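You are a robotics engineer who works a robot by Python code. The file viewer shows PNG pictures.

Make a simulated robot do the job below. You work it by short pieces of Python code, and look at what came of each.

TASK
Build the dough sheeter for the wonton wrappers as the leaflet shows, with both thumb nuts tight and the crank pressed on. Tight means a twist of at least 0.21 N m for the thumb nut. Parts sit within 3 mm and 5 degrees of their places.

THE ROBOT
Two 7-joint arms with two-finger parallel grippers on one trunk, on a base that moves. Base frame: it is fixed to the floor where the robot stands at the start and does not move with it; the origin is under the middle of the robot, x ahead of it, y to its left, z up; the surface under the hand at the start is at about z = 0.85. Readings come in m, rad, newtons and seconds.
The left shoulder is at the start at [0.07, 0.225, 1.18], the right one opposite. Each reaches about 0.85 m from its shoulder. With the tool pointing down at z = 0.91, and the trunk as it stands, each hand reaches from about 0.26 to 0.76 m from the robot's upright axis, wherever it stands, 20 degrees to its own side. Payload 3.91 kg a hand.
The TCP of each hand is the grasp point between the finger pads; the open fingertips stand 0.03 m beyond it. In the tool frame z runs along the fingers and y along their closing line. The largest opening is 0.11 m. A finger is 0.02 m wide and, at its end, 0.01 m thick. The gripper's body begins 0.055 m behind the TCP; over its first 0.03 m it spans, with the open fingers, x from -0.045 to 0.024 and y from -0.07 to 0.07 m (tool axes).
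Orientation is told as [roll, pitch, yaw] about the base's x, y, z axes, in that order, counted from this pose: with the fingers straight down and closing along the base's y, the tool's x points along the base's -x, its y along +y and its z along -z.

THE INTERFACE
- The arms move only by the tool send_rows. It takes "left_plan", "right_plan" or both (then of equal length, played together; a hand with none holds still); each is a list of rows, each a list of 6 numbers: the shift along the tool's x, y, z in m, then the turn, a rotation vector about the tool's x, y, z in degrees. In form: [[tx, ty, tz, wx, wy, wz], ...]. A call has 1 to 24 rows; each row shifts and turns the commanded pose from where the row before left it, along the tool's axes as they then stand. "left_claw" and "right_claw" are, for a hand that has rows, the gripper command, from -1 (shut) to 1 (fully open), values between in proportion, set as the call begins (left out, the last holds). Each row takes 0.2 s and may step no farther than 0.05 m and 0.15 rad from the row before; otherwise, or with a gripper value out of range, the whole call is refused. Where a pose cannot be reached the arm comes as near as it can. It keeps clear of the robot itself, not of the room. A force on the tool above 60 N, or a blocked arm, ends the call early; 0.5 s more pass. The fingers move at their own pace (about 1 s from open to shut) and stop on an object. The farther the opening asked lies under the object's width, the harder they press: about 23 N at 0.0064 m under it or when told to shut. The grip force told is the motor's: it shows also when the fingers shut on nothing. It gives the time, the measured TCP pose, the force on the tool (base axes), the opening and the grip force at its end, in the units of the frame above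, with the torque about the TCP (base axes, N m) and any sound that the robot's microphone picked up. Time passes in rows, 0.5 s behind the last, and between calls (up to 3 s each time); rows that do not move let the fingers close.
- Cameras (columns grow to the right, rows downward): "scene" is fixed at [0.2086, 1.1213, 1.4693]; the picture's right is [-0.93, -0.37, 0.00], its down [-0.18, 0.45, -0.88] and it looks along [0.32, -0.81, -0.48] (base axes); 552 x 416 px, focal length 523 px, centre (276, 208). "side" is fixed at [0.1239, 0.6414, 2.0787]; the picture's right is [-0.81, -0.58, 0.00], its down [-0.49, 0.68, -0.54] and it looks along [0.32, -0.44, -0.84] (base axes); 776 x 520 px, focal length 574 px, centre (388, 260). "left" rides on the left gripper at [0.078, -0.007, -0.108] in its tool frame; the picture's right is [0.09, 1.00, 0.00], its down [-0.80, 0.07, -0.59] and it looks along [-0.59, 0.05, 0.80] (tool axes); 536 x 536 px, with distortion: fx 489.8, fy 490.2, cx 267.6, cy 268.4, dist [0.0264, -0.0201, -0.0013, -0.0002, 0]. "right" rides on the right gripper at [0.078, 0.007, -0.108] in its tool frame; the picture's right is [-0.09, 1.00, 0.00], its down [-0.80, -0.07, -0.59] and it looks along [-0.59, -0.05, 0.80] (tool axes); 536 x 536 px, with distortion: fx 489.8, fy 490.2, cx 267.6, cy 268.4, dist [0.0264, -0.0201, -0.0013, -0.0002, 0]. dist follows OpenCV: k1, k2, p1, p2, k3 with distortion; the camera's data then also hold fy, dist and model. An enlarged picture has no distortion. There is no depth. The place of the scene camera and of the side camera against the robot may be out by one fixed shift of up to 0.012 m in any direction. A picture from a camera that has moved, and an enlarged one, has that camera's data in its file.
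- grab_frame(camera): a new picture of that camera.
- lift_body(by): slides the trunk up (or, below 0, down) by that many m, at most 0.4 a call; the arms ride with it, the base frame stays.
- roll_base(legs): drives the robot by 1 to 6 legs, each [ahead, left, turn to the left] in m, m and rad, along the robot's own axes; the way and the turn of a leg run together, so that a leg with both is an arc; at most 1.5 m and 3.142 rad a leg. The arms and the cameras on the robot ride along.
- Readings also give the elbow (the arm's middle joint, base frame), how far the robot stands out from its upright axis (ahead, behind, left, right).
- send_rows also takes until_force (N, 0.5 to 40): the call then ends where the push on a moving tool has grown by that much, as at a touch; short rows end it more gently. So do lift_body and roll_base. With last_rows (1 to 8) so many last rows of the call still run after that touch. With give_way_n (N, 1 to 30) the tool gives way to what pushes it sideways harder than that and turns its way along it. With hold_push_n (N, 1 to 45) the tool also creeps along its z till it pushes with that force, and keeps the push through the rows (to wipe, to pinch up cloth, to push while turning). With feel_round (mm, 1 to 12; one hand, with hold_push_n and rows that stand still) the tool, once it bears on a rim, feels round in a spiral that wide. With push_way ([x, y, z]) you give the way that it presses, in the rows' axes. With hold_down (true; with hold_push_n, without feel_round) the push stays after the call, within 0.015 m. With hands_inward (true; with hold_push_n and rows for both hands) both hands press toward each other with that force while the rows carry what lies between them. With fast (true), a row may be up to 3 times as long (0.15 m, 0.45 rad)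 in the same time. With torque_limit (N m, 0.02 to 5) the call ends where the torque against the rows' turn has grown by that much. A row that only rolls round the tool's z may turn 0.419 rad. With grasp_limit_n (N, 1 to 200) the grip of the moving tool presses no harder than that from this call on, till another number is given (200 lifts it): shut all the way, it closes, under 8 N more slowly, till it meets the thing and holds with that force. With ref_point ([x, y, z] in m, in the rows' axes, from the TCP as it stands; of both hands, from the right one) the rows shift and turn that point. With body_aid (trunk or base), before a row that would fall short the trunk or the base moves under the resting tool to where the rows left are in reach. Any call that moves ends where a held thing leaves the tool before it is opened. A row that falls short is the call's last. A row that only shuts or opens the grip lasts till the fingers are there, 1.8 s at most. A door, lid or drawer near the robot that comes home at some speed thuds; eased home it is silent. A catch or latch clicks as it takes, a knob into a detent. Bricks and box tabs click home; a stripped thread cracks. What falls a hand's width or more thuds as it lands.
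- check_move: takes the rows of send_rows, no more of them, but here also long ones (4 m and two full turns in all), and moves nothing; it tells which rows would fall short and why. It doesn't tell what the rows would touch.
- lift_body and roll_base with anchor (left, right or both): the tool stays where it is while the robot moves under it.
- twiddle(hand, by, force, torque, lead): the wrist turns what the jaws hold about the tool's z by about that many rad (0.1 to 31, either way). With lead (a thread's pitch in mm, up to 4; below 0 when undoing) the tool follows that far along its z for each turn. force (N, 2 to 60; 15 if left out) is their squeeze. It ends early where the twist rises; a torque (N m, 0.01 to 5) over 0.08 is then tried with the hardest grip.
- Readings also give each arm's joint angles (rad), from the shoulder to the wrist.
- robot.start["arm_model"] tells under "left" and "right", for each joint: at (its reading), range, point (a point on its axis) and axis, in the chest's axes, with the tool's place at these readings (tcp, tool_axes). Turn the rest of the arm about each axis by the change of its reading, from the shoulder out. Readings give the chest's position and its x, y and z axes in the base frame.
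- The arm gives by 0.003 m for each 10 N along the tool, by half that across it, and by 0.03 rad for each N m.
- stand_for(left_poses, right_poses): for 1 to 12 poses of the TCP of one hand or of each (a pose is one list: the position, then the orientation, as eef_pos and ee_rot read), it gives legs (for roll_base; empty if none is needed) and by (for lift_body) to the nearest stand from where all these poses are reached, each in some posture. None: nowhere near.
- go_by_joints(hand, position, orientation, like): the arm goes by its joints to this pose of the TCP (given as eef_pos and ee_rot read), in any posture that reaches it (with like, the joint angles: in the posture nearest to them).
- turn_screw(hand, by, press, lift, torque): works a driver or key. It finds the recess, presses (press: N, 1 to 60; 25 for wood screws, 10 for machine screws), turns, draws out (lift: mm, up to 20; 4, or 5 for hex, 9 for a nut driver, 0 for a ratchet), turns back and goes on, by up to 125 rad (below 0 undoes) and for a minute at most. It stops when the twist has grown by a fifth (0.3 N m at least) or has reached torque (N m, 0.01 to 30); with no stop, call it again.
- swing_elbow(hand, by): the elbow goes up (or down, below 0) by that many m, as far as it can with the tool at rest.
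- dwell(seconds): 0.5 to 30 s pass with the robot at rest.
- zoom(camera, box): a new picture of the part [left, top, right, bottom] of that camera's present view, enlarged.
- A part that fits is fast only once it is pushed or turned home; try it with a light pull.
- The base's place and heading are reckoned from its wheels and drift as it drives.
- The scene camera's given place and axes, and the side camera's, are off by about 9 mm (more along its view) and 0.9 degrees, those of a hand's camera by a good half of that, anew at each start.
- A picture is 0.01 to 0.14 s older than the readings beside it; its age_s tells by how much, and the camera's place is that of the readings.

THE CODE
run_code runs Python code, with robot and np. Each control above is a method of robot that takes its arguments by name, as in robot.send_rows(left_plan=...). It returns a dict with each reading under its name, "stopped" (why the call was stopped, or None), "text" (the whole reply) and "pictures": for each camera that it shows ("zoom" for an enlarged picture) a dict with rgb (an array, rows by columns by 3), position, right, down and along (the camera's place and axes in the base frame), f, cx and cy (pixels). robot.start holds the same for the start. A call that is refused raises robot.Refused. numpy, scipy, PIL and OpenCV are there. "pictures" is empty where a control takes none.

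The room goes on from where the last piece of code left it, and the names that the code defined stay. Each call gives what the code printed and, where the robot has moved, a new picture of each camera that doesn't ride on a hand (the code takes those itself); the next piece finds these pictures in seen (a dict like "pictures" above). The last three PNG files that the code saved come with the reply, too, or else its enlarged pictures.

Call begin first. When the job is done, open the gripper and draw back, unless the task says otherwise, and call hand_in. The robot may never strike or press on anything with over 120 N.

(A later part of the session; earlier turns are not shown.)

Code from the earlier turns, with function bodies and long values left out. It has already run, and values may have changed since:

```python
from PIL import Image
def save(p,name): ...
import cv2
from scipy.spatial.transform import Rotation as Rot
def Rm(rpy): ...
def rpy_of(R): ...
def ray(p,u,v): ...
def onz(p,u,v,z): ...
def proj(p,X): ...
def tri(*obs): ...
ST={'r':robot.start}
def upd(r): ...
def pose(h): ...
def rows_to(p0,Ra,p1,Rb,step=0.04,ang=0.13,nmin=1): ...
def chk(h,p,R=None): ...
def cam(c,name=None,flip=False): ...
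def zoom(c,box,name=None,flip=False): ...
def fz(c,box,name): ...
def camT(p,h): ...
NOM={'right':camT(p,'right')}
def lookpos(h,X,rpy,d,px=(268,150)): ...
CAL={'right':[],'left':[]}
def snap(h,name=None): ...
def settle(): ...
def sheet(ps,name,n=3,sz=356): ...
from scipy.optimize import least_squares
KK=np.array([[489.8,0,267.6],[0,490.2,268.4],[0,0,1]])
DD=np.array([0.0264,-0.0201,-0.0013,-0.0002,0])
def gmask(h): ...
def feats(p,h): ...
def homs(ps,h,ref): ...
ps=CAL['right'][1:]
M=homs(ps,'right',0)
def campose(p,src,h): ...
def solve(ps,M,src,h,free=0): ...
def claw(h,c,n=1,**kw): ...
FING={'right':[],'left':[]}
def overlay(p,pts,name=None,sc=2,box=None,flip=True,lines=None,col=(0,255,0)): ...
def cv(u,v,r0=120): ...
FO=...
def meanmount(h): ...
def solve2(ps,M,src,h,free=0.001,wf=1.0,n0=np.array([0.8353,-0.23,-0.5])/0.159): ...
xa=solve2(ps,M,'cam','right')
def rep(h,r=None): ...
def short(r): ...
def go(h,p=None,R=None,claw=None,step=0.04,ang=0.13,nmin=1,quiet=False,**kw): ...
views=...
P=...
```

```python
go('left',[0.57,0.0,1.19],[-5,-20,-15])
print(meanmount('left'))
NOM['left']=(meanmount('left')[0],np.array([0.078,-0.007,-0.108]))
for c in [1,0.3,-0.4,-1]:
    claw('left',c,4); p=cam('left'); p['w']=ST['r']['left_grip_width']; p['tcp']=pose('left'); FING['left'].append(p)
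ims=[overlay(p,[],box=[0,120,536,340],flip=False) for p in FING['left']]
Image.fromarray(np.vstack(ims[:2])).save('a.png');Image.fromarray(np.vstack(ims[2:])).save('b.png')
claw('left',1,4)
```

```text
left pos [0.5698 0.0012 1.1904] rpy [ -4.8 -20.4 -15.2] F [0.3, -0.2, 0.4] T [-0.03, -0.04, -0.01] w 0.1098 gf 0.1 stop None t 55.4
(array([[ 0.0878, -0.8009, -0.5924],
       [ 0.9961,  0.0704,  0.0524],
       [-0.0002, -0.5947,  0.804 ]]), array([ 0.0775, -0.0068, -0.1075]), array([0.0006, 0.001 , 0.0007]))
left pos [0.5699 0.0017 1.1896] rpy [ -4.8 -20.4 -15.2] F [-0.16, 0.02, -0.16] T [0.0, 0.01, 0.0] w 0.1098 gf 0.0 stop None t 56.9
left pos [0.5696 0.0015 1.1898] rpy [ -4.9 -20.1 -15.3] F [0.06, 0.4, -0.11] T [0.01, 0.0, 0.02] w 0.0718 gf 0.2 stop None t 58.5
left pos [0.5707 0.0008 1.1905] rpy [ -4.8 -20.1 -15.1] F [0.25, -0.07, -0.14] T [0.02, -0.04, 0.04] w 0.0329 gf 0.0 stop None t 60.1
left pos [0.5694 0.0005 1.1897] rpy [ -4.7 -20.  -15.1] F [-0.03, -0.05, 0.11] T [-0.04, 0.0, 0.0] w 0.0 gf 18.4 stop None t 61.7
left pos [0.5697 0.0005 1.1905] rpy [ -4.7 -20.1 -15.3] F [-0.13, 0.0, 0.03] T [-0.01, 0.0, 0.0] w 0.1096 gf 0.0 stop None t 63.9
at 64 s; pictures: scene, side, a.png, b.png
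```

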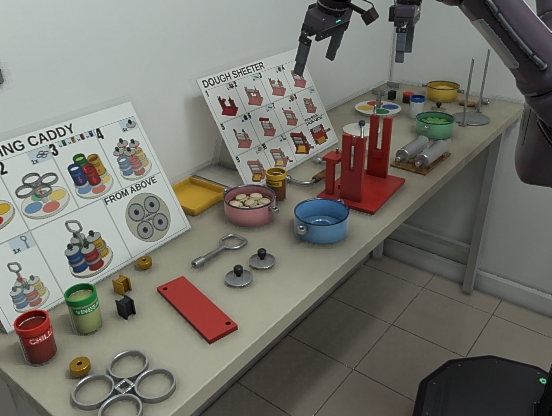

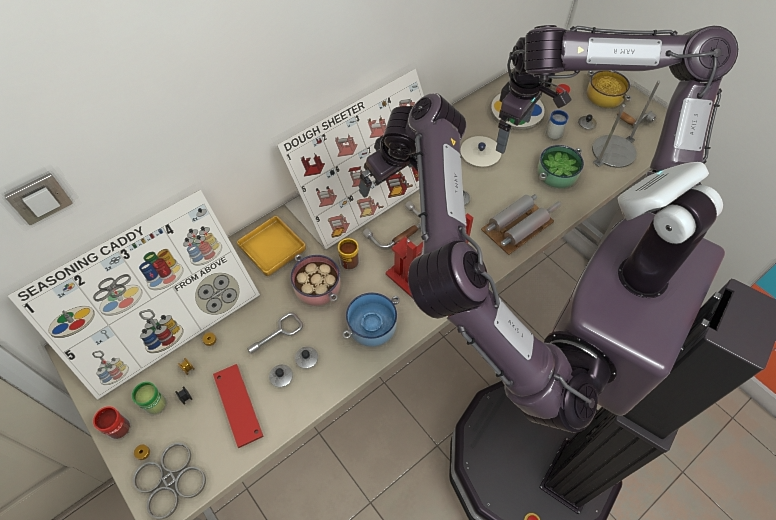

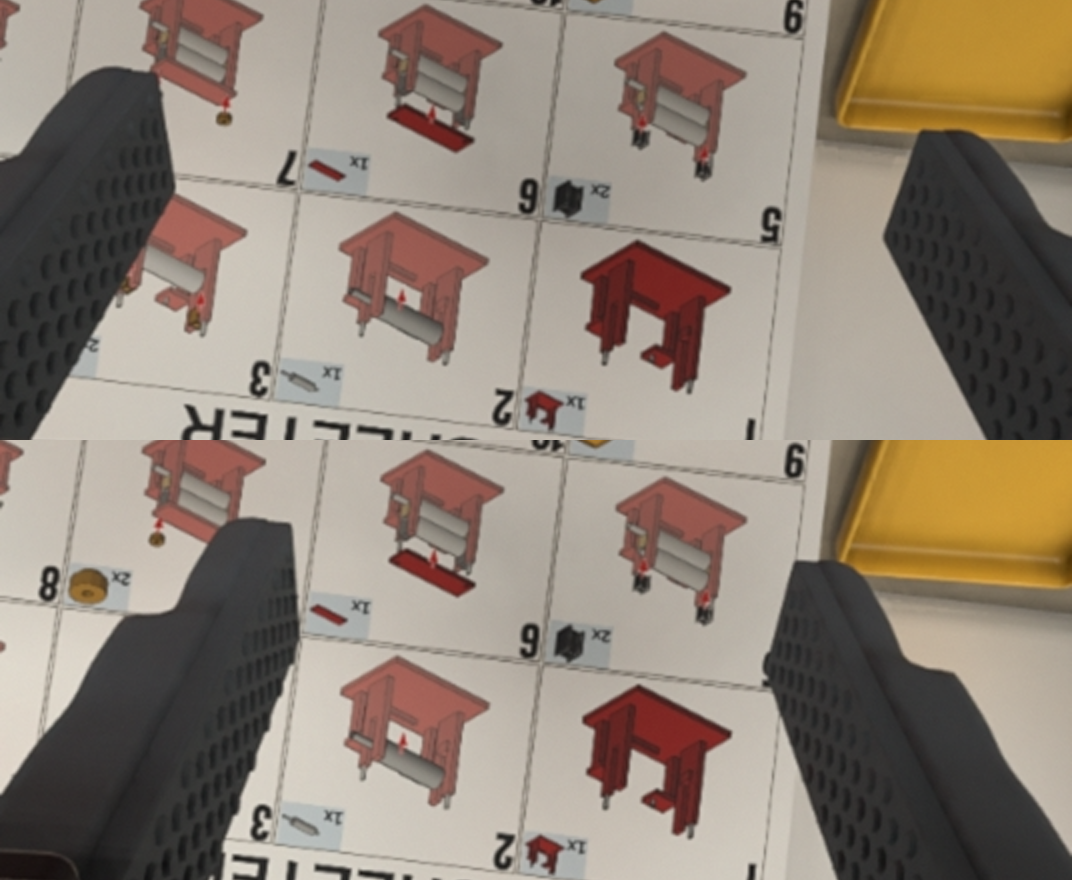

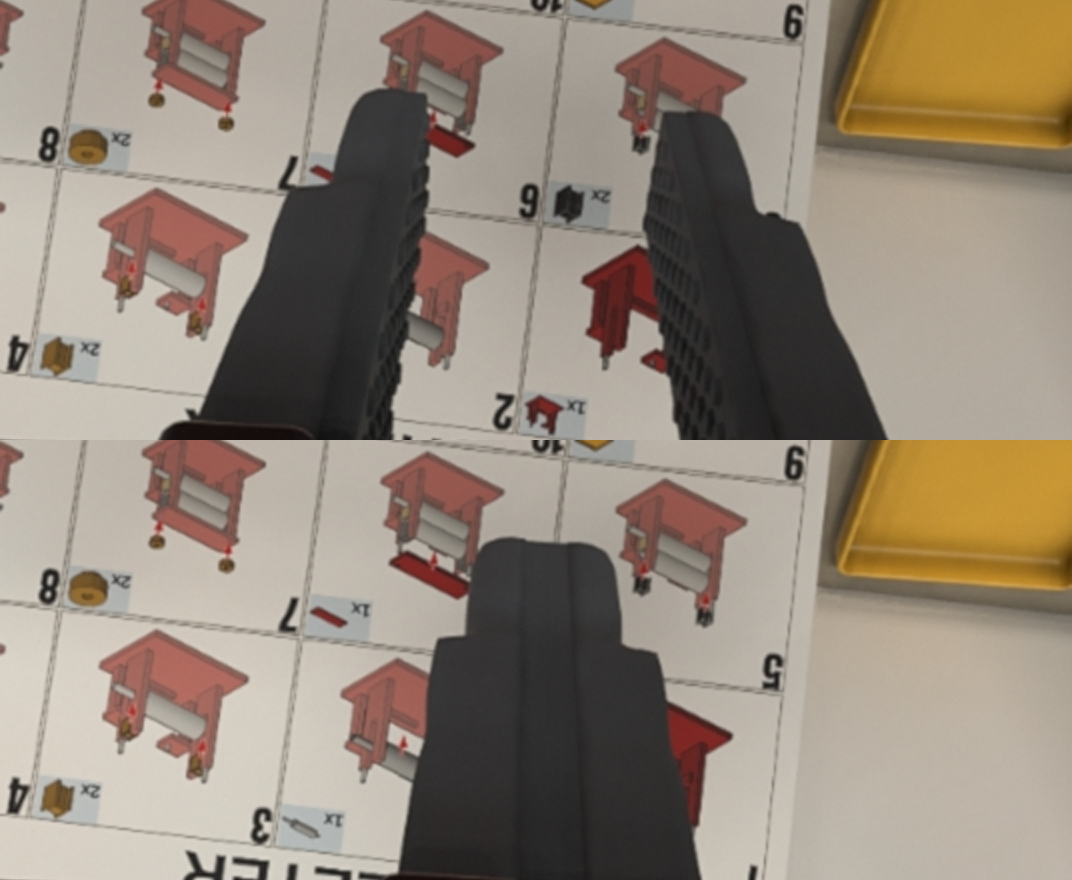

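```python
FO['left']=[(0.1098,-1,1,cv(158,74)),(0.1098,-1,-1,cv(176,188)),(0.1098,1,1,cv(920,131)),(0.1098,1,-1,cv(884,237)),
 (0.0718,-1,1,cv(290,84)),(0.0718,-1,-1,cv(300,196)),(0.0718,1,1,cv(795,121)),(0.0718,1,-1,cv(766,228)),
 (0.0329,-1,1,cv(426,95)),(0.0329,1,1,cv(664,112)),(0.0329,1,-1,cv(643,219))]
psl=CAL['left'][:8]; Ml=homs(psl,'left',0); print(len(Ml))
xl=solve2(psl,Ml,'cam','left'); print(xl[6:9]/np.linalg.norm(xl[6:9]),1/np.linalg.norm(xl[6:9]),xa[6:9]/np.linalg.norm(xa[6:9]),1/np.linalg.norm(xa[6:9]))
# joint fit
allp=[(p,'right') for p in ps]+[(p,'left') for p in psl]
F=[feats(p,h) for p,h in allp]; MM=[]
for i in range(len(allp)):
    for j in range(i+1,len(allp)):
        m=cv2.BFMatcher().knnMatch(F[i][1],F[j][1],k=2); m=[a for a,b in m if a.distance<0.75*b.distance]
        if len(m)<25: continue
        A=F[i][0][[a.queryIdx for a in m]];B=F[j][0][[a.trainIdx for a in m]]
        H,inl=cv2.findHomography(A,B,cv2.RANSAC,1.0/490)
        if H is None or inl.sum()<25: continue
        inl=inl[:,0]>0; s=np.random.RandomState(0).permutation(inl.sum())[:30]; MM.append((i,j,A[inl][s],B[inl][s]))
base=[campose(p,'cam',h) for p,h in allp]
def res(x):
    E={'right':x[0:6],'left':x[6:12]}; n=x[12:15]; a,b,dl=x[15:18]; y=x[18:].reshape(-1,6)
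    cs=[(C@Rot.from_rotvec(E[h][:3]).as_matrix()@Rot.from_rotvec(y[i,:3]).as_matrix(),o+C@E[h][3:]+y[i,3:]) for i,((C,o),(p,h)) in enumerate(zip(base,allp))]
    rr=[]
    for i,j,A,B in MM:
        C,o=cs[i]; d=np.c_[A,np.ones(len(A))]@C.T; X=o+d*((1-n@o)/(d@n))[:,None]
        C,o=cs[j]; c=(X-o)@C; rr.append(((c[:,:2]/c[:,2:]-B)*490).ravel()/0.9)
    rr.append((y/np.array([0.001]*3+[0.0006]*3)).ravel())
    for h in E:
        Cn,tn=NOM[h]; fo=FO[h]; fn=cv2.undistortPoints(np.array([f[3] for f in fo],float)[:,None],KK,DD)[:,0]
        X=np.array([[sx*a,sy*(w/2+dl),b] for w,sy,sx,_ in fo]); c=(X-(tn+Cn@E[h][3:]))@(Cn@Rot.from_rotvec(E[h][:3]).as_matrix())
        rr.append(((c[:,:2]/c[:,2:]-fn)*490).ravel())
    rr.append([(a-0.0095)/0.001,(b-0.0295)/0.001,dl/0.0005])
    return np.concatenate(rr)
s=least_squares(res,np.r_[xa[:6],xl[:6],xa[6:12],np.zeros(6*len(allp))],x_scale='jac')
x=s.x; sdv=np.sqrt(np.diag(np.linalg.inv(s.jac.T@s.jac)))
print('R',np.degrees(x[:3]),x[3:6]*1000,'L',np.degrees(x[6:9]),x[9:12]*1000,'fing',x[15:18]*1000); print(sdv[:12]*1000); print((x[18:].reshape(-1,6)*1000).round(2))
COR={'right':(Rot.from_rotvec(x[:3]).as_matrix(),x[3:6].copy()),'left':(Rot.from_rotvec(x[6:9]).as_matrix(),x[9:12].copy())}
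```

```text
28
cam rot deg [-0.1232 -0.3362  0.3096] t mm [0.1427 2.1515 7.7592] fing [ 9.3266 28.6714  0.8021] sd [0.0716 0.096  0.0953] [0.2844 0.5478 0.9738] cost 208.96298629664327
pose dev [0.6784 0.4637 0.6291 0.3974 0.2738 0.418 ] finger res [-0.6 -0.2 -0.4 -0.4  0.2 -0.2 -0.3 -0.4  0.8  0.  -0.   0.  -0.6  0.3 -0.1  0.2  0.6 -0.3 -0.5  0.   0.6  0.5]
[ 0.8333 -0.2334 -0.5011] 0.1578117046899841 [ 0.835  -0.2323 -0.4989] 0.15987088407924904
R [-0.1477  0.3894  1.0084] [ 7.257   2.686  -4.2284] L [-0.2116 -0.3408  0.2542] [0.1774 1.722  7.1424] fing [ 9.3631 29.3596  0.9862]
[0.7662 0.9041 1.1105 0.1835 0.4396 0.821  0.8867 0.9777 1.0895 0.1814 0.4476 0.7934]
[[-0.   -1.18 -0.63 -0.39  0.06  0.19]
 [-0.34 -0.16  0.4   0.13 -0.5   0.15]
 [-1.41 -0.27  0.2  -0.07  0.6   0.27]
 [ 0.41 -0.18 -0.18  0.52  0.34 -1.1 ]
 [-0.14 -0.21  0.13  0.3   0.14 -0.16]
 [ 0.32  0.85 -0.43 -0.6  -0.39  0.07]
 [ 0.32  0.47 -0.31  0.87 -0.28 -0.64]
 [ 1.04  0.29  1.06 -0.12 -0.25 -1.05]
 [ 1.07  0.25 -0.31 -0.42 -0.03 -0.31]
 [-0.41  0.28  0.64 -0.18  0.07 -0.15]
 [ 0.25  0.33  0.07  0.15 -0.29  0.55]
 [-0.9  -0.65 -1.04  0.79  0.14  0.58]
 [ 0.65  0.05 -0.53 -0.51  0.42 -0.29]
 [-0.75  0.71 -0.49  0.04  0.04  0.95]
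 [-0.43 -0.36 -0.23 -0.32  0.1   0.83]
 [ 0.5   0.13 -0.13 -0.37  0.39 -0.04]
 [ 0.12 -0.35  1.42  0.16 -0.56  0.15]]
at 64 s; pictures: none, as the robot has not moved
```

```python
def fix(p,h):
    if h in COR:
        C=np.column_stack([p['right'],p['down'],p['along']]); o=np.array(p['position']); dR,t=COR[h]
        C2=C@dR; p=dict(p); p['right'],p['down'],p['along']=C2.T; p['position']=o+C@t; p['h']=h
        if 'raw' not in p: p['raw']=(C,o)
        p['tcp']=pose(h)
    return p
def cam(c,name=None,flip=True):
    p=fix(robot.grab_frame(camera=c)['pictures'][c],c)
    if name:
        a=np.asarray(p['rgb']).astype(np.uint8)
        Image.fromarray(a[::-1,::-1] if (flip and c in COR) else a).save(name)
    return p
def flipped(p):
    # same picture turned by 180 deg, undistorted model only
    q=dict(p); a=np.asarray(p['rgb']).astype(np.uint8); H,W=a.shape[:2]
    if p.get('dist') is not None:
        a=cv2.undistort(a,KK,DD,None,np.array([[490.,0,267.5],[0,490.,267.5],[0,0,1]])); q.update(f=490.,cx=267.5,cy=267.5); q.pop('dist'); q.pop('fy',None)
    q['rgb']=np.ascontiguousarray(a[::-1,::-1]); q['cx']=W-1-q['cx']; q['cy']=H-1-q['cy']; q['right']=-np.array(p['right']); q['down']=-np.array(p['down'])
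    return q
def V(h,name=None):
    p=flipped(cam(h))
    if name: save(p,name)
    return p
def Z(h,X,half=60,name=None):
    # upright zoom of a hand camera round the 3D point X
    if h in COR:
        c=proj(cam(h),X); W=H=536; hw=half
    else:
        p0=cam(h); c=proj(p0,X); H,W=np.asarray(p0['rgb']).shape[:2]; hw=half*W/H
    u=min(max(c[0],hw),W-hw); v=min(max(c[1],half),H-half)
    p=fix(robot.zoom(camera=h,box=[int(u-hw),int(v-half),int(u+hw),int(v+half)])['pictures']['zoom'],h)
    if h in COR: p=flipped(p)
    if name: save(p,name)
    return p
for h in COR:
    Cn,tn=NOM[h]; COR[h+'_T']=None
MNT={h:(NOM[h][0]@COR[h][0],NOM[h][1]+NOM[h][0]@COR[h][1]) for h in ('left','right')}
COR={h:COR[h] for h in ('left','right')}
print(MNT)
go('left',[0.50,0.22,1.15],[0,0,-10])
FC=np.array([0.46,-0.08,0.93])
P=lookpos('right',FC,[0,5,-10],0.40,(268,130)); print(P); go('right',P,[0,5,-10]); settle()
f1=V('right','a.png'); z1=Z('right',FC,130,'b.png'); print({k:v for k,v in z1.items() if k not in('rgb','raw','tcp')})
```

```text
Traceback (most recent call last):
  File "code20", line 37, in <module>
    for h in COR:
             ^^^
RuntimeError: dictionary changed size during iteration
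at 64 s; pictures: none, as the robot has not moved
```

```python
COR={h:COR[h] for h in ('left','right')}
MNT={h:(NOM[h][0]@COR[h][0],NOM[h][1]+NOM[h][0]@COR[h][1]) for h in ('left','right')}
print(MNT)
go('left',[0.50,0.22,1.15],[0,0,-10])
FC=np.array([0.46,-0.08,0.93])
P=lookpos('right',FC,[0,5,-10],0.40,(268,130)); print(P); go('right',P,[0,5,-10]); settle()
f1=V('right','a.png'); z1=Z('right',FC,130,'b.png'); print({k:v for k,v in z1.items() if k not in('rgb','raw','tcp')})
```

```text
{'left': (array([[ 0.0807, -0.7991, -0.5958],
       [ 0.9967,  0.0658,  0.0467],
       [ 0.0019, -0.5976,  0.8018]]), array([ 0.0724, -0.0063, -0.1033])), 'right': (array([[-0.0978, -0.7982, -0.5944],
       [ 0.9951, -0.0881, -0.0455],
       [-0.016 , -0.5959,  0.8029]]), array([ 0.0777,  0.0143, -0.113 ]))}
left pos [0.4999 0.2207 1.1519] rpy [ -0.2   0.1 -10. ] F [-0.5, -0.1, -1.5] T [-0.01, -0.03, -0.02] w 0.1096 gf 0.1 stop None t 65.7
[ 0.4223 -0.0682  1.2007]
right pos [ 0.4223 -0.0663  1.2042] rpy [  0.2   4.8 -10.3] F [-0.4, -0.1, 0.1] T [0.0, -0.01, -0.01] w 0.1094 gf 0.1 stop None t 67.5
{'position': array([ 0.359 , -0.0386,  1.3235]), 'right': array([-0.2743, -0.9616, -0.0107]), 'down': array([-0.8158,  0.2385, -0.5269]), 'along': array([ 0.5092, -0.1357, -0.8498]), 'f': 1011.8, 'cx': 224.8, 'cy': -16.200000000000045, 'age_s': 0.036, 'h': 'right'}
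at 68 s; pictures: scene, side, a.png, b.png
```

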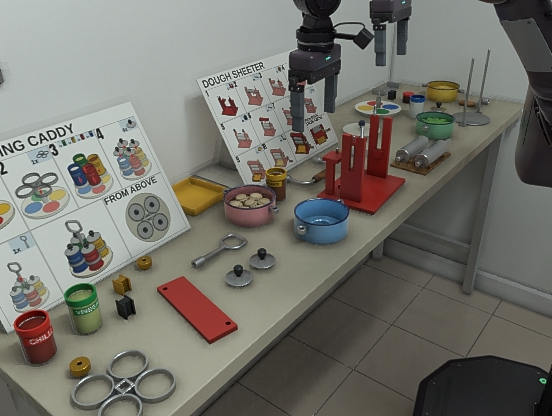

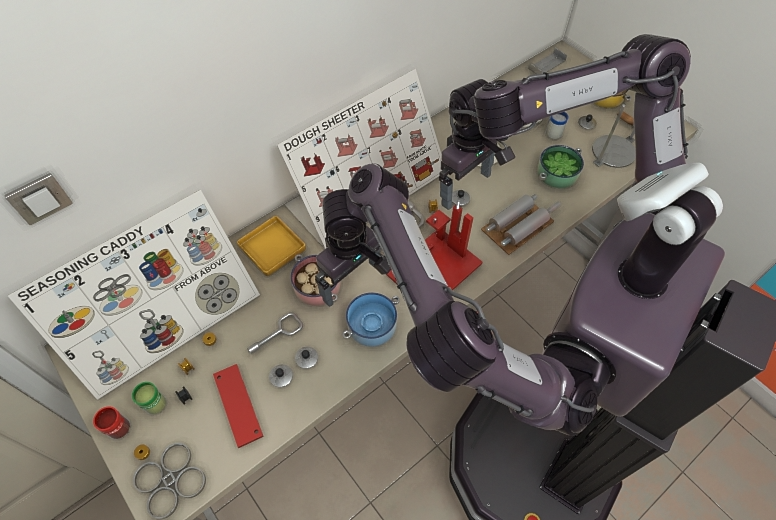

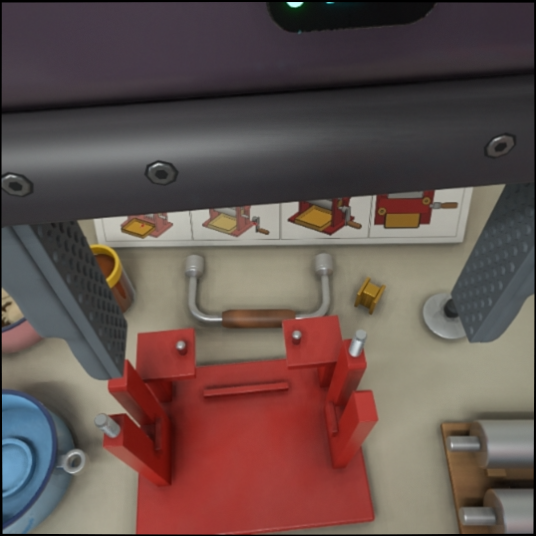

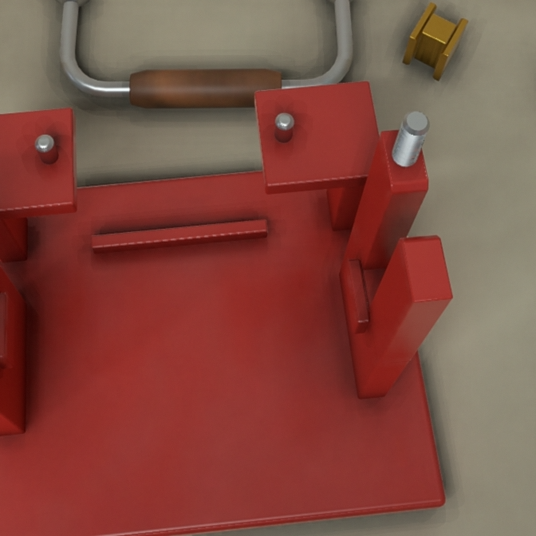

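```python
def ZB(h,box,name=None):
    l,t,r_,b=box
    p=flipped(fix(robot.zoom(camera=h,box=[536-int(r_),536-int(b),536-int(l),536-int(t)])['pictures']['zoom'],h))
    if name: save(p,name)
    return p
def side_by(ps,name):
    Image.fromarray(np.hstack([np.asarray(p['rgb']).astype(np.uint8) for p in ps])).save(name)
a1L=ZB('right',[80,325,240,485],'a.png'); a1R=ZB('right',[250,310,410,470],'b.png')
P=lookpos('right',FC,[0,-15,5],0.36,(268,130)); print(P); go('right',P,[0,-15,5]); settle()
f2=V('right','c.png')
```

```text
[ 0.3539 -0.0854  1.1385]
right pos [ 0.3903 -0.0762  1.17  ] rpy [ 0.7 -4.9 -2.5] F [-1.3, -0.2, -0.8] T [-0.02, 0.01, 0.03] w 0.1094 gf 0.1 stop None t 69.7
   !! right hand out of reach, approached as far as the arm can: row 3 (row 3: joint 5, 7 at its end (1 is at the shoulder); short by 0.026 m and 0.105 rad)
at 70 s; pictures: scene, side, a.png, b.png, c.png
```

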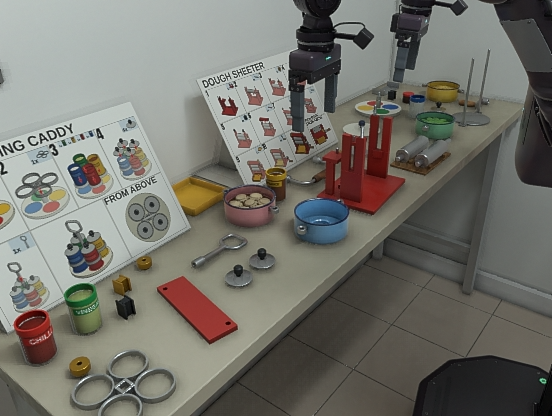

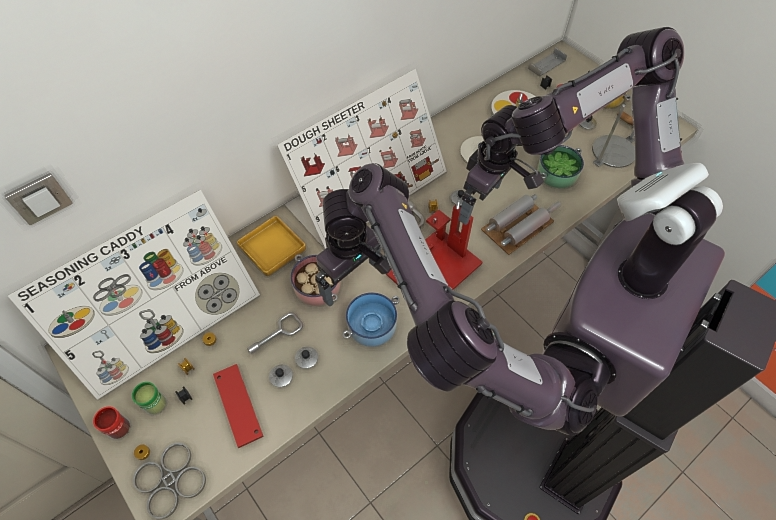

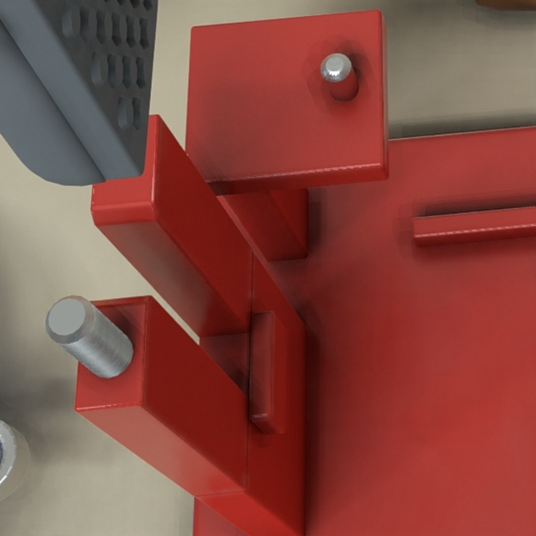

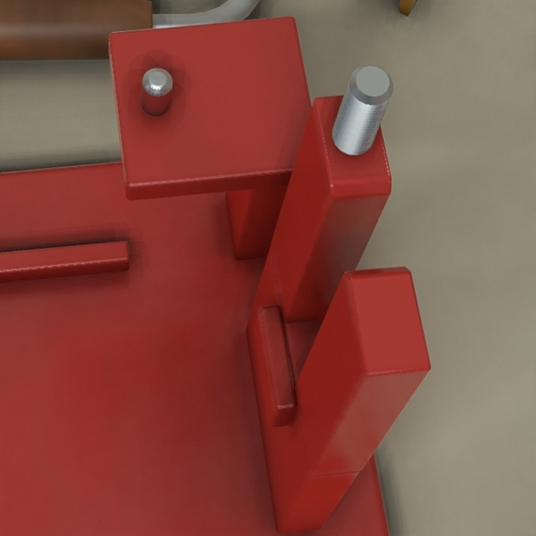

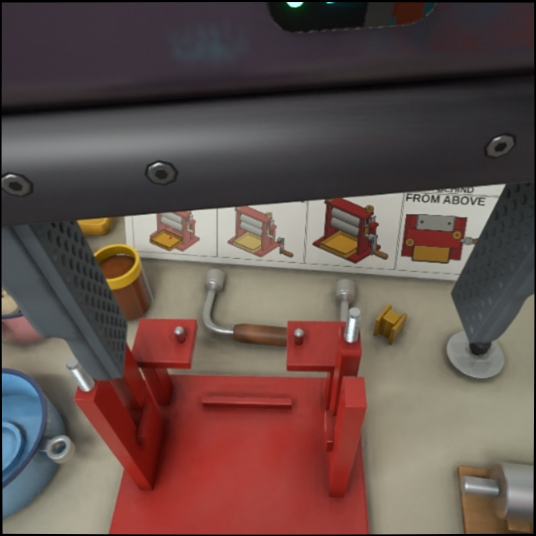

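```python
AM=robot.start['arm_model']
def rotm(a,t):
    Kx=np.array([[0,-a[2],a[1]],[a[2],0,-a[0]],[-a[1],a[0],0]]); return np.eye(3)+np.sin(t)*Kx+(1-np.cos(t))*Kx@Kx
def fkc(h,q,jac=False):
    m=AM[h]; R=np.eye(3); t=np.zeros(3); ax=[];pt=[]
    for i in range(7):
        a=np.array(m['axis'][i]);a=a/np.linalg.norm(a); p=np.array(m['point'][i])
        ax.append(R@a); pt.append(R@p+t)
        Ri=rotm(a,q[i]-m['at'][i]); t=t+R@(p-Ri@p); R=R@Ri
    P=R@np.array(m['tcp'])+t; Rt=R@np.array(m['tool_axes']).T
    if jac:
        J=np.array([np.r_[np.cross(a,P-p),a] for a,p in zip(ax,pt)]).T; return P,Rt,J,pt
    return P,Rt
def chest():
    r=ST['r']; return np.array(r['chest position']),np.array(r['chest axes']).T
def fk(h,q):
    c,Cc=chest(); P,R=fkc(h,q); return c+Cc@P,Cc@R
for h in('left','right'):
    P,R=fk(h,ST['r'][h+'_joint angles']); print(P,pose(h)[0],np.degrees(Rot.from_matrix(R.T@pose(h)[1]).as_rotvec()))
def ik(h,P,R,q0,ch=None,it=80):
    c,Cc=ch or chest(); Pt=Cc.T@(np.array(P)-c); Rt=Cc.T@R
    lo,hi=np.array(AM[h]['range']).T; q=np.clip(np.array(q0,float),lo,hi); mid=(lo+hi)/2; hr=(hi-lo)/2
    for k in range(it):
        p,r,J,_=fkc(h,q,True); e=np.r_[Pt-p,Rot.from_matrix(Rt@r.T).as_rotvec()*0.3]; J=J*np.array([1,1,1,.3,.3,.3])[:,None]
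        Jp=J.T@np.linalg.inv(J@J.T+1e-4*np.eye(6)); u=(q-mid)/hr
        dq=Jp@e+(np.eye(7)-Jp@J)@(-0.3*u**5/hr)*(k<it-15)
        dq*=min(1,0.3/max(np.abs(dq).max(),1e-9)); q=np.clip(q+dq,lo,hi)
    p,r=fkc(h,q); err=np.linalg.norm(Pt-p)+0.3*np.linalg.norm(Rot.from_matrix(Rt@r.T).as_rotvec())
    return q,err,np.min(np.minimum(q-lo,hi-q))
def iks(h,P,rpy,n=12,ch=None,show=True):
    R=Rm(np.radians(rpy)) if np.array(rpy).shape==(3,) else rpy
    lo,hi=np.array(AM[h]['range']).T; rs=np.random.RandomState(1); out=[]
    for k in range(n):
        q0=ST['r'][h+'_joint angles'] if k==0 else lo+(hi-lo)*rs.rand(7)
        q,e,m=ik(h,P,R,q0,ch)
        if e<0.002 and not any(np.abs(q-o[0]).max()<0.3 for o in out):
            c,Cc=ch or chest(); el=c+Cc@fkc(h,q,True)[3][3]; out.append((q,m,el,k==0))
    if show:
        for q,m,el,cur in out: print('  q',q.round(2),'margin %.2f'%m,'elbow',el.round(2),'(from current)' if cur else '')
    return out
for P,rpy in [([0.46,-0.08,0.95],[0,0,-10]),([0.46,-0.08,0.95],[0,0,80]),([0.46,-0.08,1.05],[0,0,-10]),([0.36,-0.31,0.90],[0,0,75])]:
    print(P,rpy); iks('right',P,rpy)
```

```text
[0.4962 0.2215 1.1517] [0.5008 0.2216 1.1501] [ 0.1171  0.3016 -0.0997]
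[ 0.3861 -0.0772  1.1712] [ 0.3904 -0.0763  1.1698] [-0.0163  0.217  -0.0327]
[0.46, -0.08, 0.95] [0, 0, -10]
[0.46, -0.08, 0.95] [0, 0, 80]
  q [ 2.1   0.37 -2.12  1.81 -1.12  0.4   1.57] margin 0.34 elbow [ 0.32 -0.32  1.32] (from current)
[0.46, -0.08, 1.05] [0, 0, -10]
[0.36, -0.31, 0.9] [0, 0, 75]
  q [ 1.98  1.31 -2.08  2.2  -1.42  0.02  1.13] margin 0.05 elbow [ 0.16 -0.51  1.21] (from current)
  q [ 2.39  1.19 -2.57  2.22 -1.23  0.09  1.16] margin 0.00 elbow [ 0.17 -0.5   1.26] 
  q [-0.55  2.16  0.27  2.24 -0.99  0.17  1.23] margin 0.27 elbow [ 0.18 -0.47  1.31] 
  q [-0.47  2.57 -0.02  2.27 -0.52  0.28  1.37] margin 0.00 elbow [ 0.2  -0.39  1.39]
at 70 s; pictures: none, as the robot has not moved
```

```python
P=lookpos('right',FC,[0,0,80],0.36,(268,130)); print(P); go('right',P,[0,0,80]); settle()
f3=V('right','a.png')
a3L=Z('right',[0.47,-0.01,0.95],80,'b.png'); a3R=Z('right',[0.46,-0.15,0.96],90,'c.png')
```

```text
[ 0.4478 -0.1272  1.1588]
right pos [ 0.448  -0.1277  1.1591] rpy [ 0.  -0.2 80.2] F [-0.1, 0.1, -0.4] T [0.0, 0.0, -0.03] w 0.1094 gf 0.0 stop None t 73.0
at 73 s; pictures: scene, side, a.png, b.png, c.png
```

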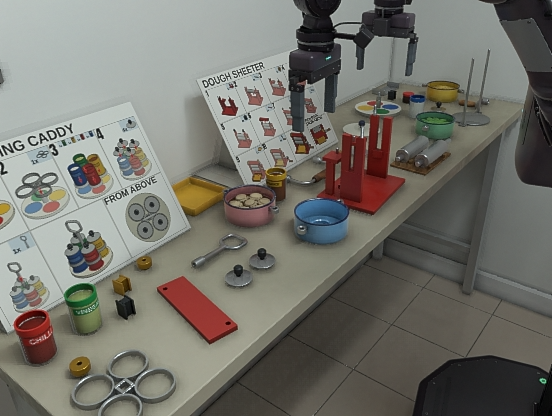

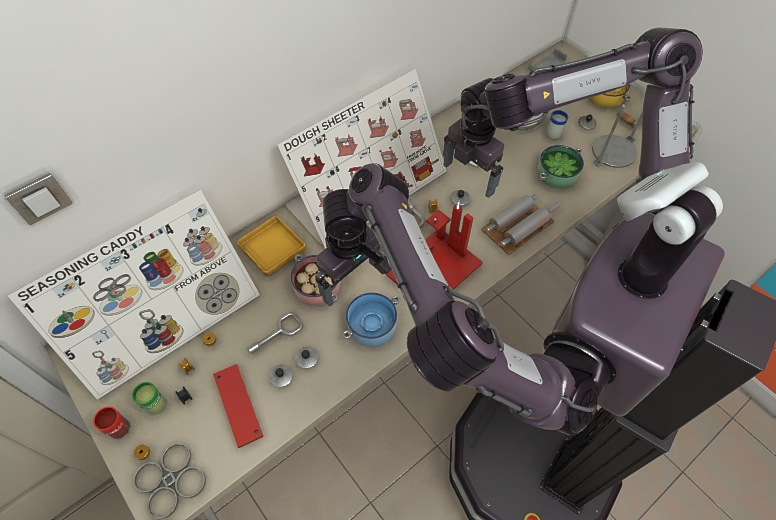

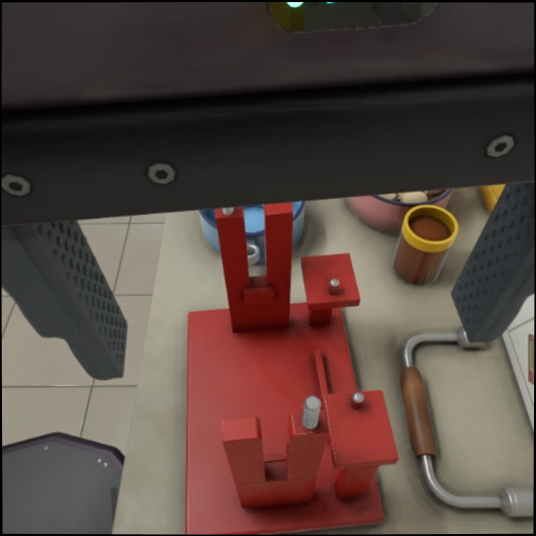

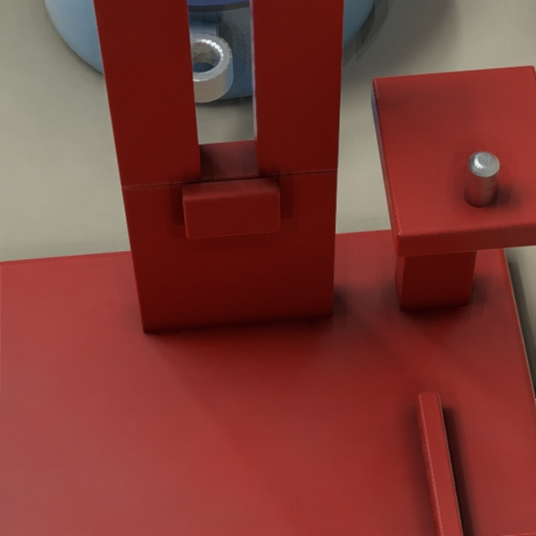

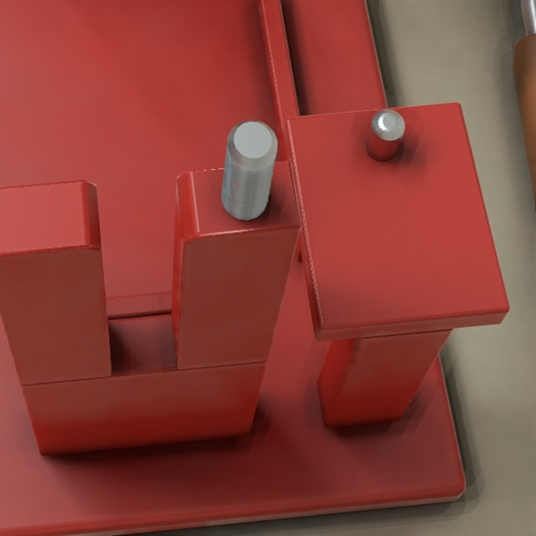

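```python
T={}
T['studR']=tri((a1R,372,84),(a3R,253,140))
T['pinR']=tri((a1R,157,80),(a3R,388,122))
T['pinL']=tri((a1L,336,67),(a3L,484,162))
T['padR_front_in']=tri((a1R,127,186),(a3R,288,119))
T['padR_back_in']=tri((a1R,110,33),(a3R,460,103))
T['padR_back_out']=tri((a1R,294,17),(a3R,508,311))
T['postRB_back_out']=tri((a1R,375,94),(a3R,299,226))
T['postRB_front_out']=tri((a1R,391,180),(a3R,194,236))
T['postRF_back_in']=tri((a1R,346,274),(a3R,86,181))
T['postRF_back_out']=tri((a1R,410,269),(a3R,90,247))
T['slotL_front_in']=tri((a1L,248,395),(a3L,201,179))
T['slotL_back_in']=tri((a1L,251,333),(a3L,258,176))
T['slotL_back_out']=tri((a1L,200,337),(a3L,256,141))
T['upL_base_back_in']=tri((a1L,305,325),(a3L,333,316))
T['stopL']=tri((a1L,414,218),(a3L,438,393))
T['base_FR']=tri((z1,444,501),(f3,186,534))
T['base_BR']=tri((f1,352,348),(a3R,466,486))
for k,v in T.items(): print(k,v[0],np.round(v[1][0]*1000,2))
sL=onz(a1L,67,317,T['studR'][0][2]); print('studL',sL)
d=T['pinL'][0]-T['pinR'][0]; print(np.degrees(np.arctan2(-d[0],d[1])),np.linalg.norm(d),(sL+T['studR'][0])/2)
```

```text
studR [ 0.4613 -0.1229  1.05  ] 0.01
pinR [ 0.5045 -0.0994  0.9731] 0.24
pinL [ 0.5211 -0.0109  0.9727] 0.0
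padR_front_in [ 0.4874 -0.0873  0.9577] 0.16
padR_back_in [ 0.5258 -0.0947  0.9585] 0.17
padR_back_out [ 0.5171 -0.1394  0.9587] 0.32
postRB_back_out [ 0.4684 -0.1304  1.025 ] 0.0
postRB_front_out [ 0.4511 -0.127   1.0246] 0.17
postRF_back_in [ 0.4363 -0.1124  1.0239] 0.48
postRF_back_out [ 0.4338 -0.1239  1.0247] 0.33
slotL_front_in [0.4636 0.0253 0.9391] 0.15
slotL_back_in [0.4774 0.0227 0.9385] 0.05
slotL_back_out [0.4802 0.0344 0.9367] 0.15
upL_base_back_in [0.4977 0.0196 0.8651] 0.39
stopL [ 0.516  -0.0158  0.8737] 0.15
base_FR [ 0.3727 -0.1282  0.8704] 0.49
base_BR [ 0.511  -0.1597  0.89  ] 0.46
studL [0.4541 0.0337 1.05  ]
-10.611811159595081 0.09007242541347626 [ 0.4577 -0.0446  1.05  ]
at 73 s; pictures: none, as the robot has not moved
```

```python
FR={'c':np.array([0.4577,-0.0446,0.0]),'yaw':-10.6}
def Rz(deg): return Rot.from_euler('z',deg,degrees=True).as_matrix()
def W(a,b,z): return FR['c']+Rz(FR['yaw'])@np.array([a,b,z])
def Fc(X): return Rz(FR['yaw']).T@(np.array(X)-FR['c'])
for k,v in T.items(): print(k,(Fc(v[0])*1000).round(1))
print('studL',Fc(sL)*1000)
print('base FR',Fc(onz(z1,444,501,0.865))*1000,'BR',Fc(onz(a3R,466,486,0.865))*1000,'FL',Fc(onz(f3,188,312,0.865))*1000,'BL',Fc(onz(a3L,505,228,0.865))*1000)
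print('stop',Fc(onz(z1,92,236,0.873))*1000,Fc(onz(z1,267,221,0.873))*1000,Fc(onz(z1,268,231,0.873))*1000)
print('boss',Fc(tri((a1L,272,312),(a3L,279,190))[0])*1000,Fc(tri((a1L,272,417),(a3L,184,194))[0])*1000)
RC=np.array([0.36,-0.32,0.885])
P=lookpos('right',RC,[0,0,72],0.34,(268,130)); print(P); iks('right',P,[0,0,72]); go('right',P,[0,0,72]); settle()
g1=V('right','a.png')
```

```text
studR [  17.9  -76.3 1050. ]
pinR [ 56.1 -45.3 973.1]
pinL [ 56.1  44.8 972.7]
padR_front_in [ 37.1 -36.5 957.7]
padR_back_in [ 76.1 -36.7 958.5]
padR_back_out [ 75.8 -82.2 958.7]
postRB_back_out [  26.3  -82.4 1025. ]
postRB_front_out [   8.6  -82.2 1024.6]
postRF_back_in [  -8.6  -70.6 1023.9]
postRF_back_out [  -8.9  -82.3 1024.7]
slotL_front_in [ -7.   69.8 939.1]
slotL_back_in [  7.   69.8 938.5]
slotL_back_out [  7.6  81.8 936.7]
upL_base_back_in [ 27.5  70.5 865.1]
stopL [ 52.   39.1 873.7]
base_FR [-68.2 -97.8 870.4]
base_BR [  73.5 -103.4  890. ]
studL [ -17.9148   76.2977 1050.0191]
base FR [-68.2405 -99.0599 865.    ] BR [ 79.26   -99.2774 865.    ] FL [-68.8578  96.8854 865.    ] BL [ 80.9966  94.9252 865.    ]
stop [ 52.1577  39.215  873.    ] [ 51.46   -40.7097 873.    ] [ 46.7745 -40.6272 873.    ]
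boss [ 11.6641  65.2058 938.0757] [-12.0369  64.3688 940.6198]
[ 0.3441 -0.3585  1.0951]
  q [ 0.17  2.37  0.06  2.19 -1.22  0.76  1.03] margin 0.20 elbow [ 0.05 -0.43  1.4 ] 
right pos [ 0.3708 -0.2963  1.1104] rpy [ 0.   0.1 73.9] F [-0.6, 0.3, 0.0] T [-0.01, -0.02, 0.0] w 0.1094 gf 0.1 stop None t 75.7
   !! right hand out of reach, approached as far as the arm can: row 6 (row 6: joint 1, 3, 5 at its end (1 is at the shoulder); short by 0.032 m and 0.017 rad)
at 76 s; pictures: scene, side, a.png
```

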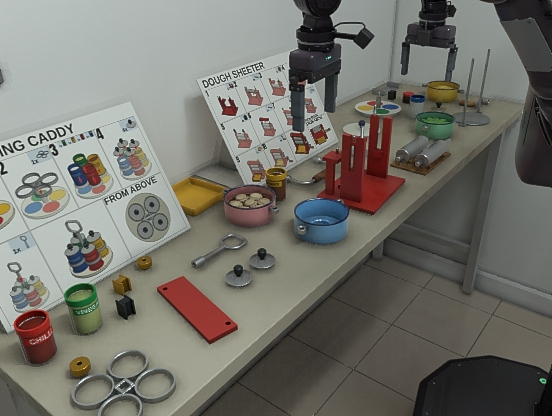

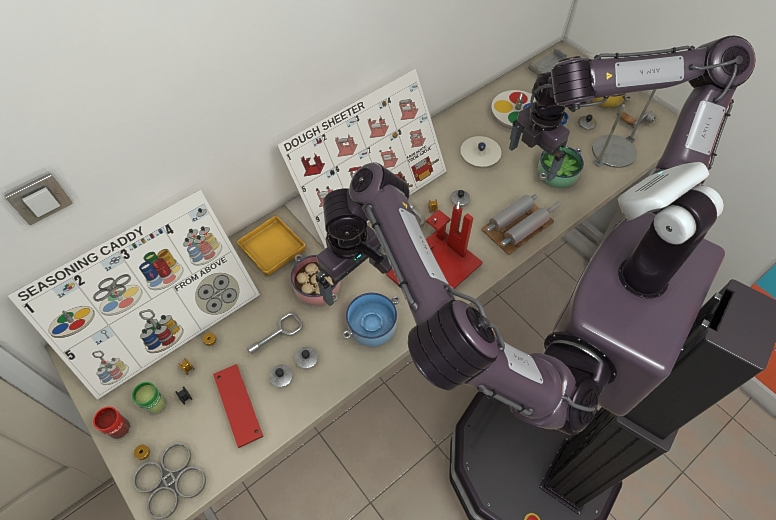

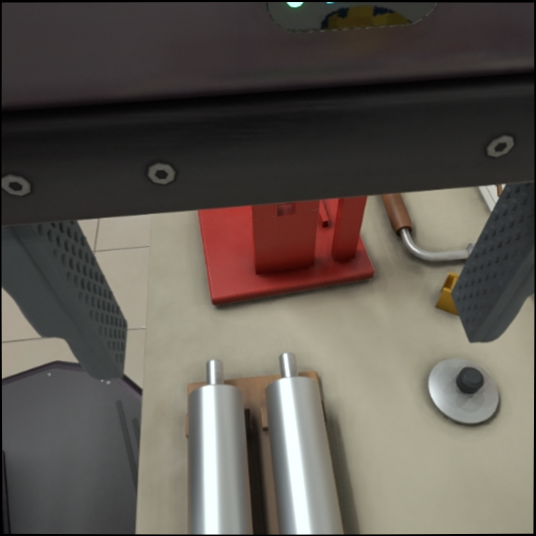

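```python
c0,Cc0=chest()
def marg(h,P,rpy,dz=0,q0=None,dxy=(0,0)):
    ch=(c0+np.array([dxy[0],dxy[1],dz]),Cc0)
    q,e,m=ik(h,P,Rm(np.radians(rpy)),ST['r'][h+'_joint angles'] if q0 is None else q0,ch,it=60)
    return round(m,2) if e<0.002 else -round(e,3)
qB=[-0.3,2.2,0.1,2.1,-1.0,0.4,1.2]
for dz in (0,0.08,0.16,0.24):
    for nm,q0 in (('A',None),('B',qB)):
        print(dz,nm,[marg('right',P,[0,0,y],dz,q0) for P,y in [([0.34,-0.31,0.90],75),([0.34,-0.31,1.10],75),([0.33,-0.38,1.10],75),([0.458,-0.045,1.12],80),([0.458,-0.045,0.96],80),([0.59,-0.22,0.89],140),([0.44,-0.12,1.0],170),([0.47,0.03,1.0],170),([0.44,-0.12,1.0],-10),([0.47,0.03,1.0],-10)]])
```

```text
0 A [np.float64(0.02), np.float64(-0.055), np.float64(-0.194), np.float64(0.31), np.float64(0.36), np.float64(0.28), np.float64(0.31), np.float64(0.38), np.float64(-0.016), np.float64(-0.036)]
0 B [np.float64(0.2), np.float64(0.2), np.float64(0.18), np.float64(-0.159), np.float64(-0.15), np.float64(-0.119), np.float64(-0.022), np.float64(-0.277), np.float64(-0.017), np.float64(-0.239)]
0.08 A [np.float64(0.2), np.float64(-0.021), np.float64(-0.27), np.float64(0.34), np.float64(0.37), np.float64(0.32), np.float64(0.33), np.float64(0.38), np.float64(-0.013), np.float64(-0.022)]
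0.08 B [np.float64(0.31), np.float64(0.17), np.float64(0.24), np.float64(-0.141), np.float64(-0.198), np.float64(-0.203), np.float64(-0.024), np.float64(-0.303), np.float64(-0.037), np.float64(-0.268)]
0.16 A [np.float64(0.39), np.float64(-0.017), np.float64(-0.113), np.float64(0.36), np.float64(0.36), np.float64(0.38), np.float64(0.35), np.float64(0.36), np.float64(0.01), np.float64(-0.006)]
0.16 B [np.float64(-0.003), np.float64(0.17), np.float64(0.24), np.float64(-0.15), np.float64(-0.277), np.float64(-0.314), np.float64(-0.103), np.float64(-0.357), np.float64(-0.103), np.float64(-0.33)]
0.24 A [np.float64(0.58), np.float64(0.11), np.float64(0.07), np.float64(0.37), np.float64(0.37), np.float64(0.44), np.float64(0.38), np.float64(0.34), np.float64(0.15), np.float64(0.1)]
0.24 B [np.float64(-0.185), np.float64(0.25), np.float64(0.32), np.float64(-0.198), np.float64(-0.378), np.float64(-0.438), np.float64(-0.214), np.float64(-0.435), np.float64(-0.212), np.float64(-0.413)]
at 76 s; pictures: none, as the robot has not moved
```

```python
def marg(h,P,rpy,dz=0,q0=None,dxy=(0,0)):
    c,Cc=chest(); ch=(c+np.array([dxy[0],dxy[1],dz]),Cc)
    q,e,m=ik(h,P,Rm(np.radians(rpy)),ST['r'][h+'_joint angles'] if q0 is None else q0,ch,it=60)
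    return float(round(m,2) if e<0.002 else -round(e,3))
r=upd(robot.lift_body(by=0.24)); rep('right'); rep('left'); print(r['chest position'],r['chest axes'],r['robot x, y, heading'])
go('left',[0.48,0.25,1.22],[0,0,-10])
RC=np.array([0.345,-0.31,0.885])
P=lookpos('right',RC,[0,12,73],0.33,(268,150)); print(P); go('right',P,[0,12,73]); settle()
g1=V('right','a.png')
```

```text
right pos [ 0.3714 -0.2965  1.3512] rpy [ 0.  -0.1 73.9] F [0.3, 0.2, 0.6] T [0.0, -0.05, -0.01] w 0.1094 gf 0.1 stop None t 79.7
left pos [0.502  0.2209 1.3907] rpy [ -0.2   0.1 -10. ] F [0.2, 0.0, 1.5] T [-0.01, -0.01, -0.01] w 0.1096 gf 0.1 stop None t 79.7
[0.0052, -0.0014, 1.4183] [[1.0, 0.0, -0.0034], [0.0, 1.0, 0.0005], [0.0034, -0.0005, 1.0]] [-0.0001, -0.0005, 0.001]
left pos [0.48   0.2492 1.2174] rpy [ -0.2   0.1 -10. ] F [-0.7, -0.6, -0.4] T [-0.04, 0.01, -0.02] w 0.1096 gf 0.1 stop None t 81.8
[ 0.3389 -0.3163  1.0871]
right pos [ 0.3359 -0.3152  1.0841] rpy [ 0.2 11.9 73.3] F [-0.8, -0.4, -0.3] T [0.02, 0.0, 0.02] w 0.1094 gf 0.0 stop None t 83.7
at 84 s; pictures: scene, side, a.png
```

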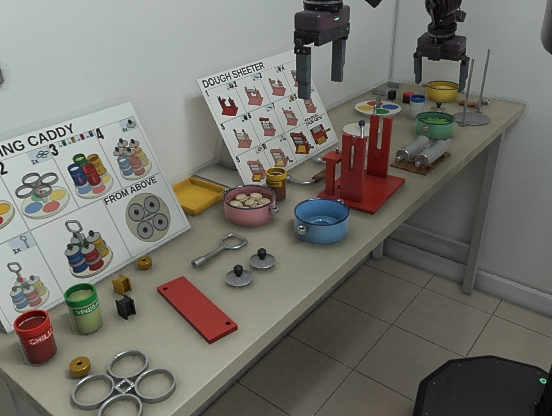

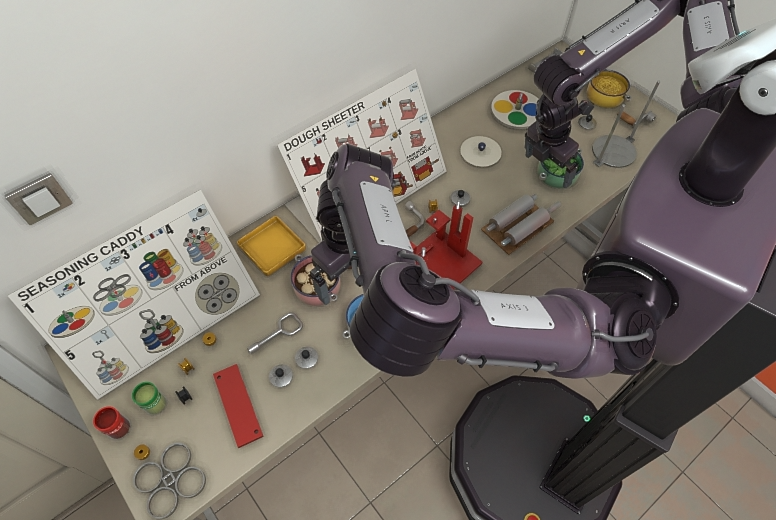

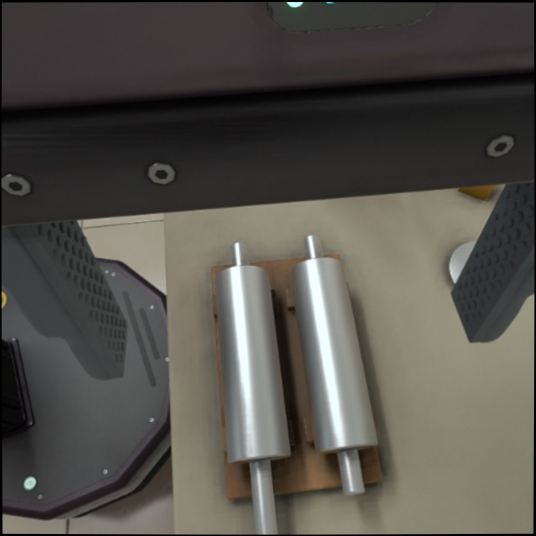

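```python
b1=ZB('right',[200,200,360,360],'a.png'); b2=ZB('right',[220,376,380,536],'b.png')
P=lookpos('right',RC+[0,-0.01,0],[0,5,10],0.34,(268,150)); print(P,marg('right',P,[0,5,10])); go('right',P,[0,5,10]); settle()
g2=V('right','c.png')
```

```text
[ 0.3093 -0.3219  1.0942] 0.04
right pos [ 0.3121 -0.3225  1.0951] rpy [-0.2  4.8 10. ] F [0.3, 0.3, 0.5] T [0.0, 0.0, -0.01] w 0.1094 gf 0.1 stop None t 86.3
at 87 s; pictures: scene, side, a.png, b.png, c.png
```

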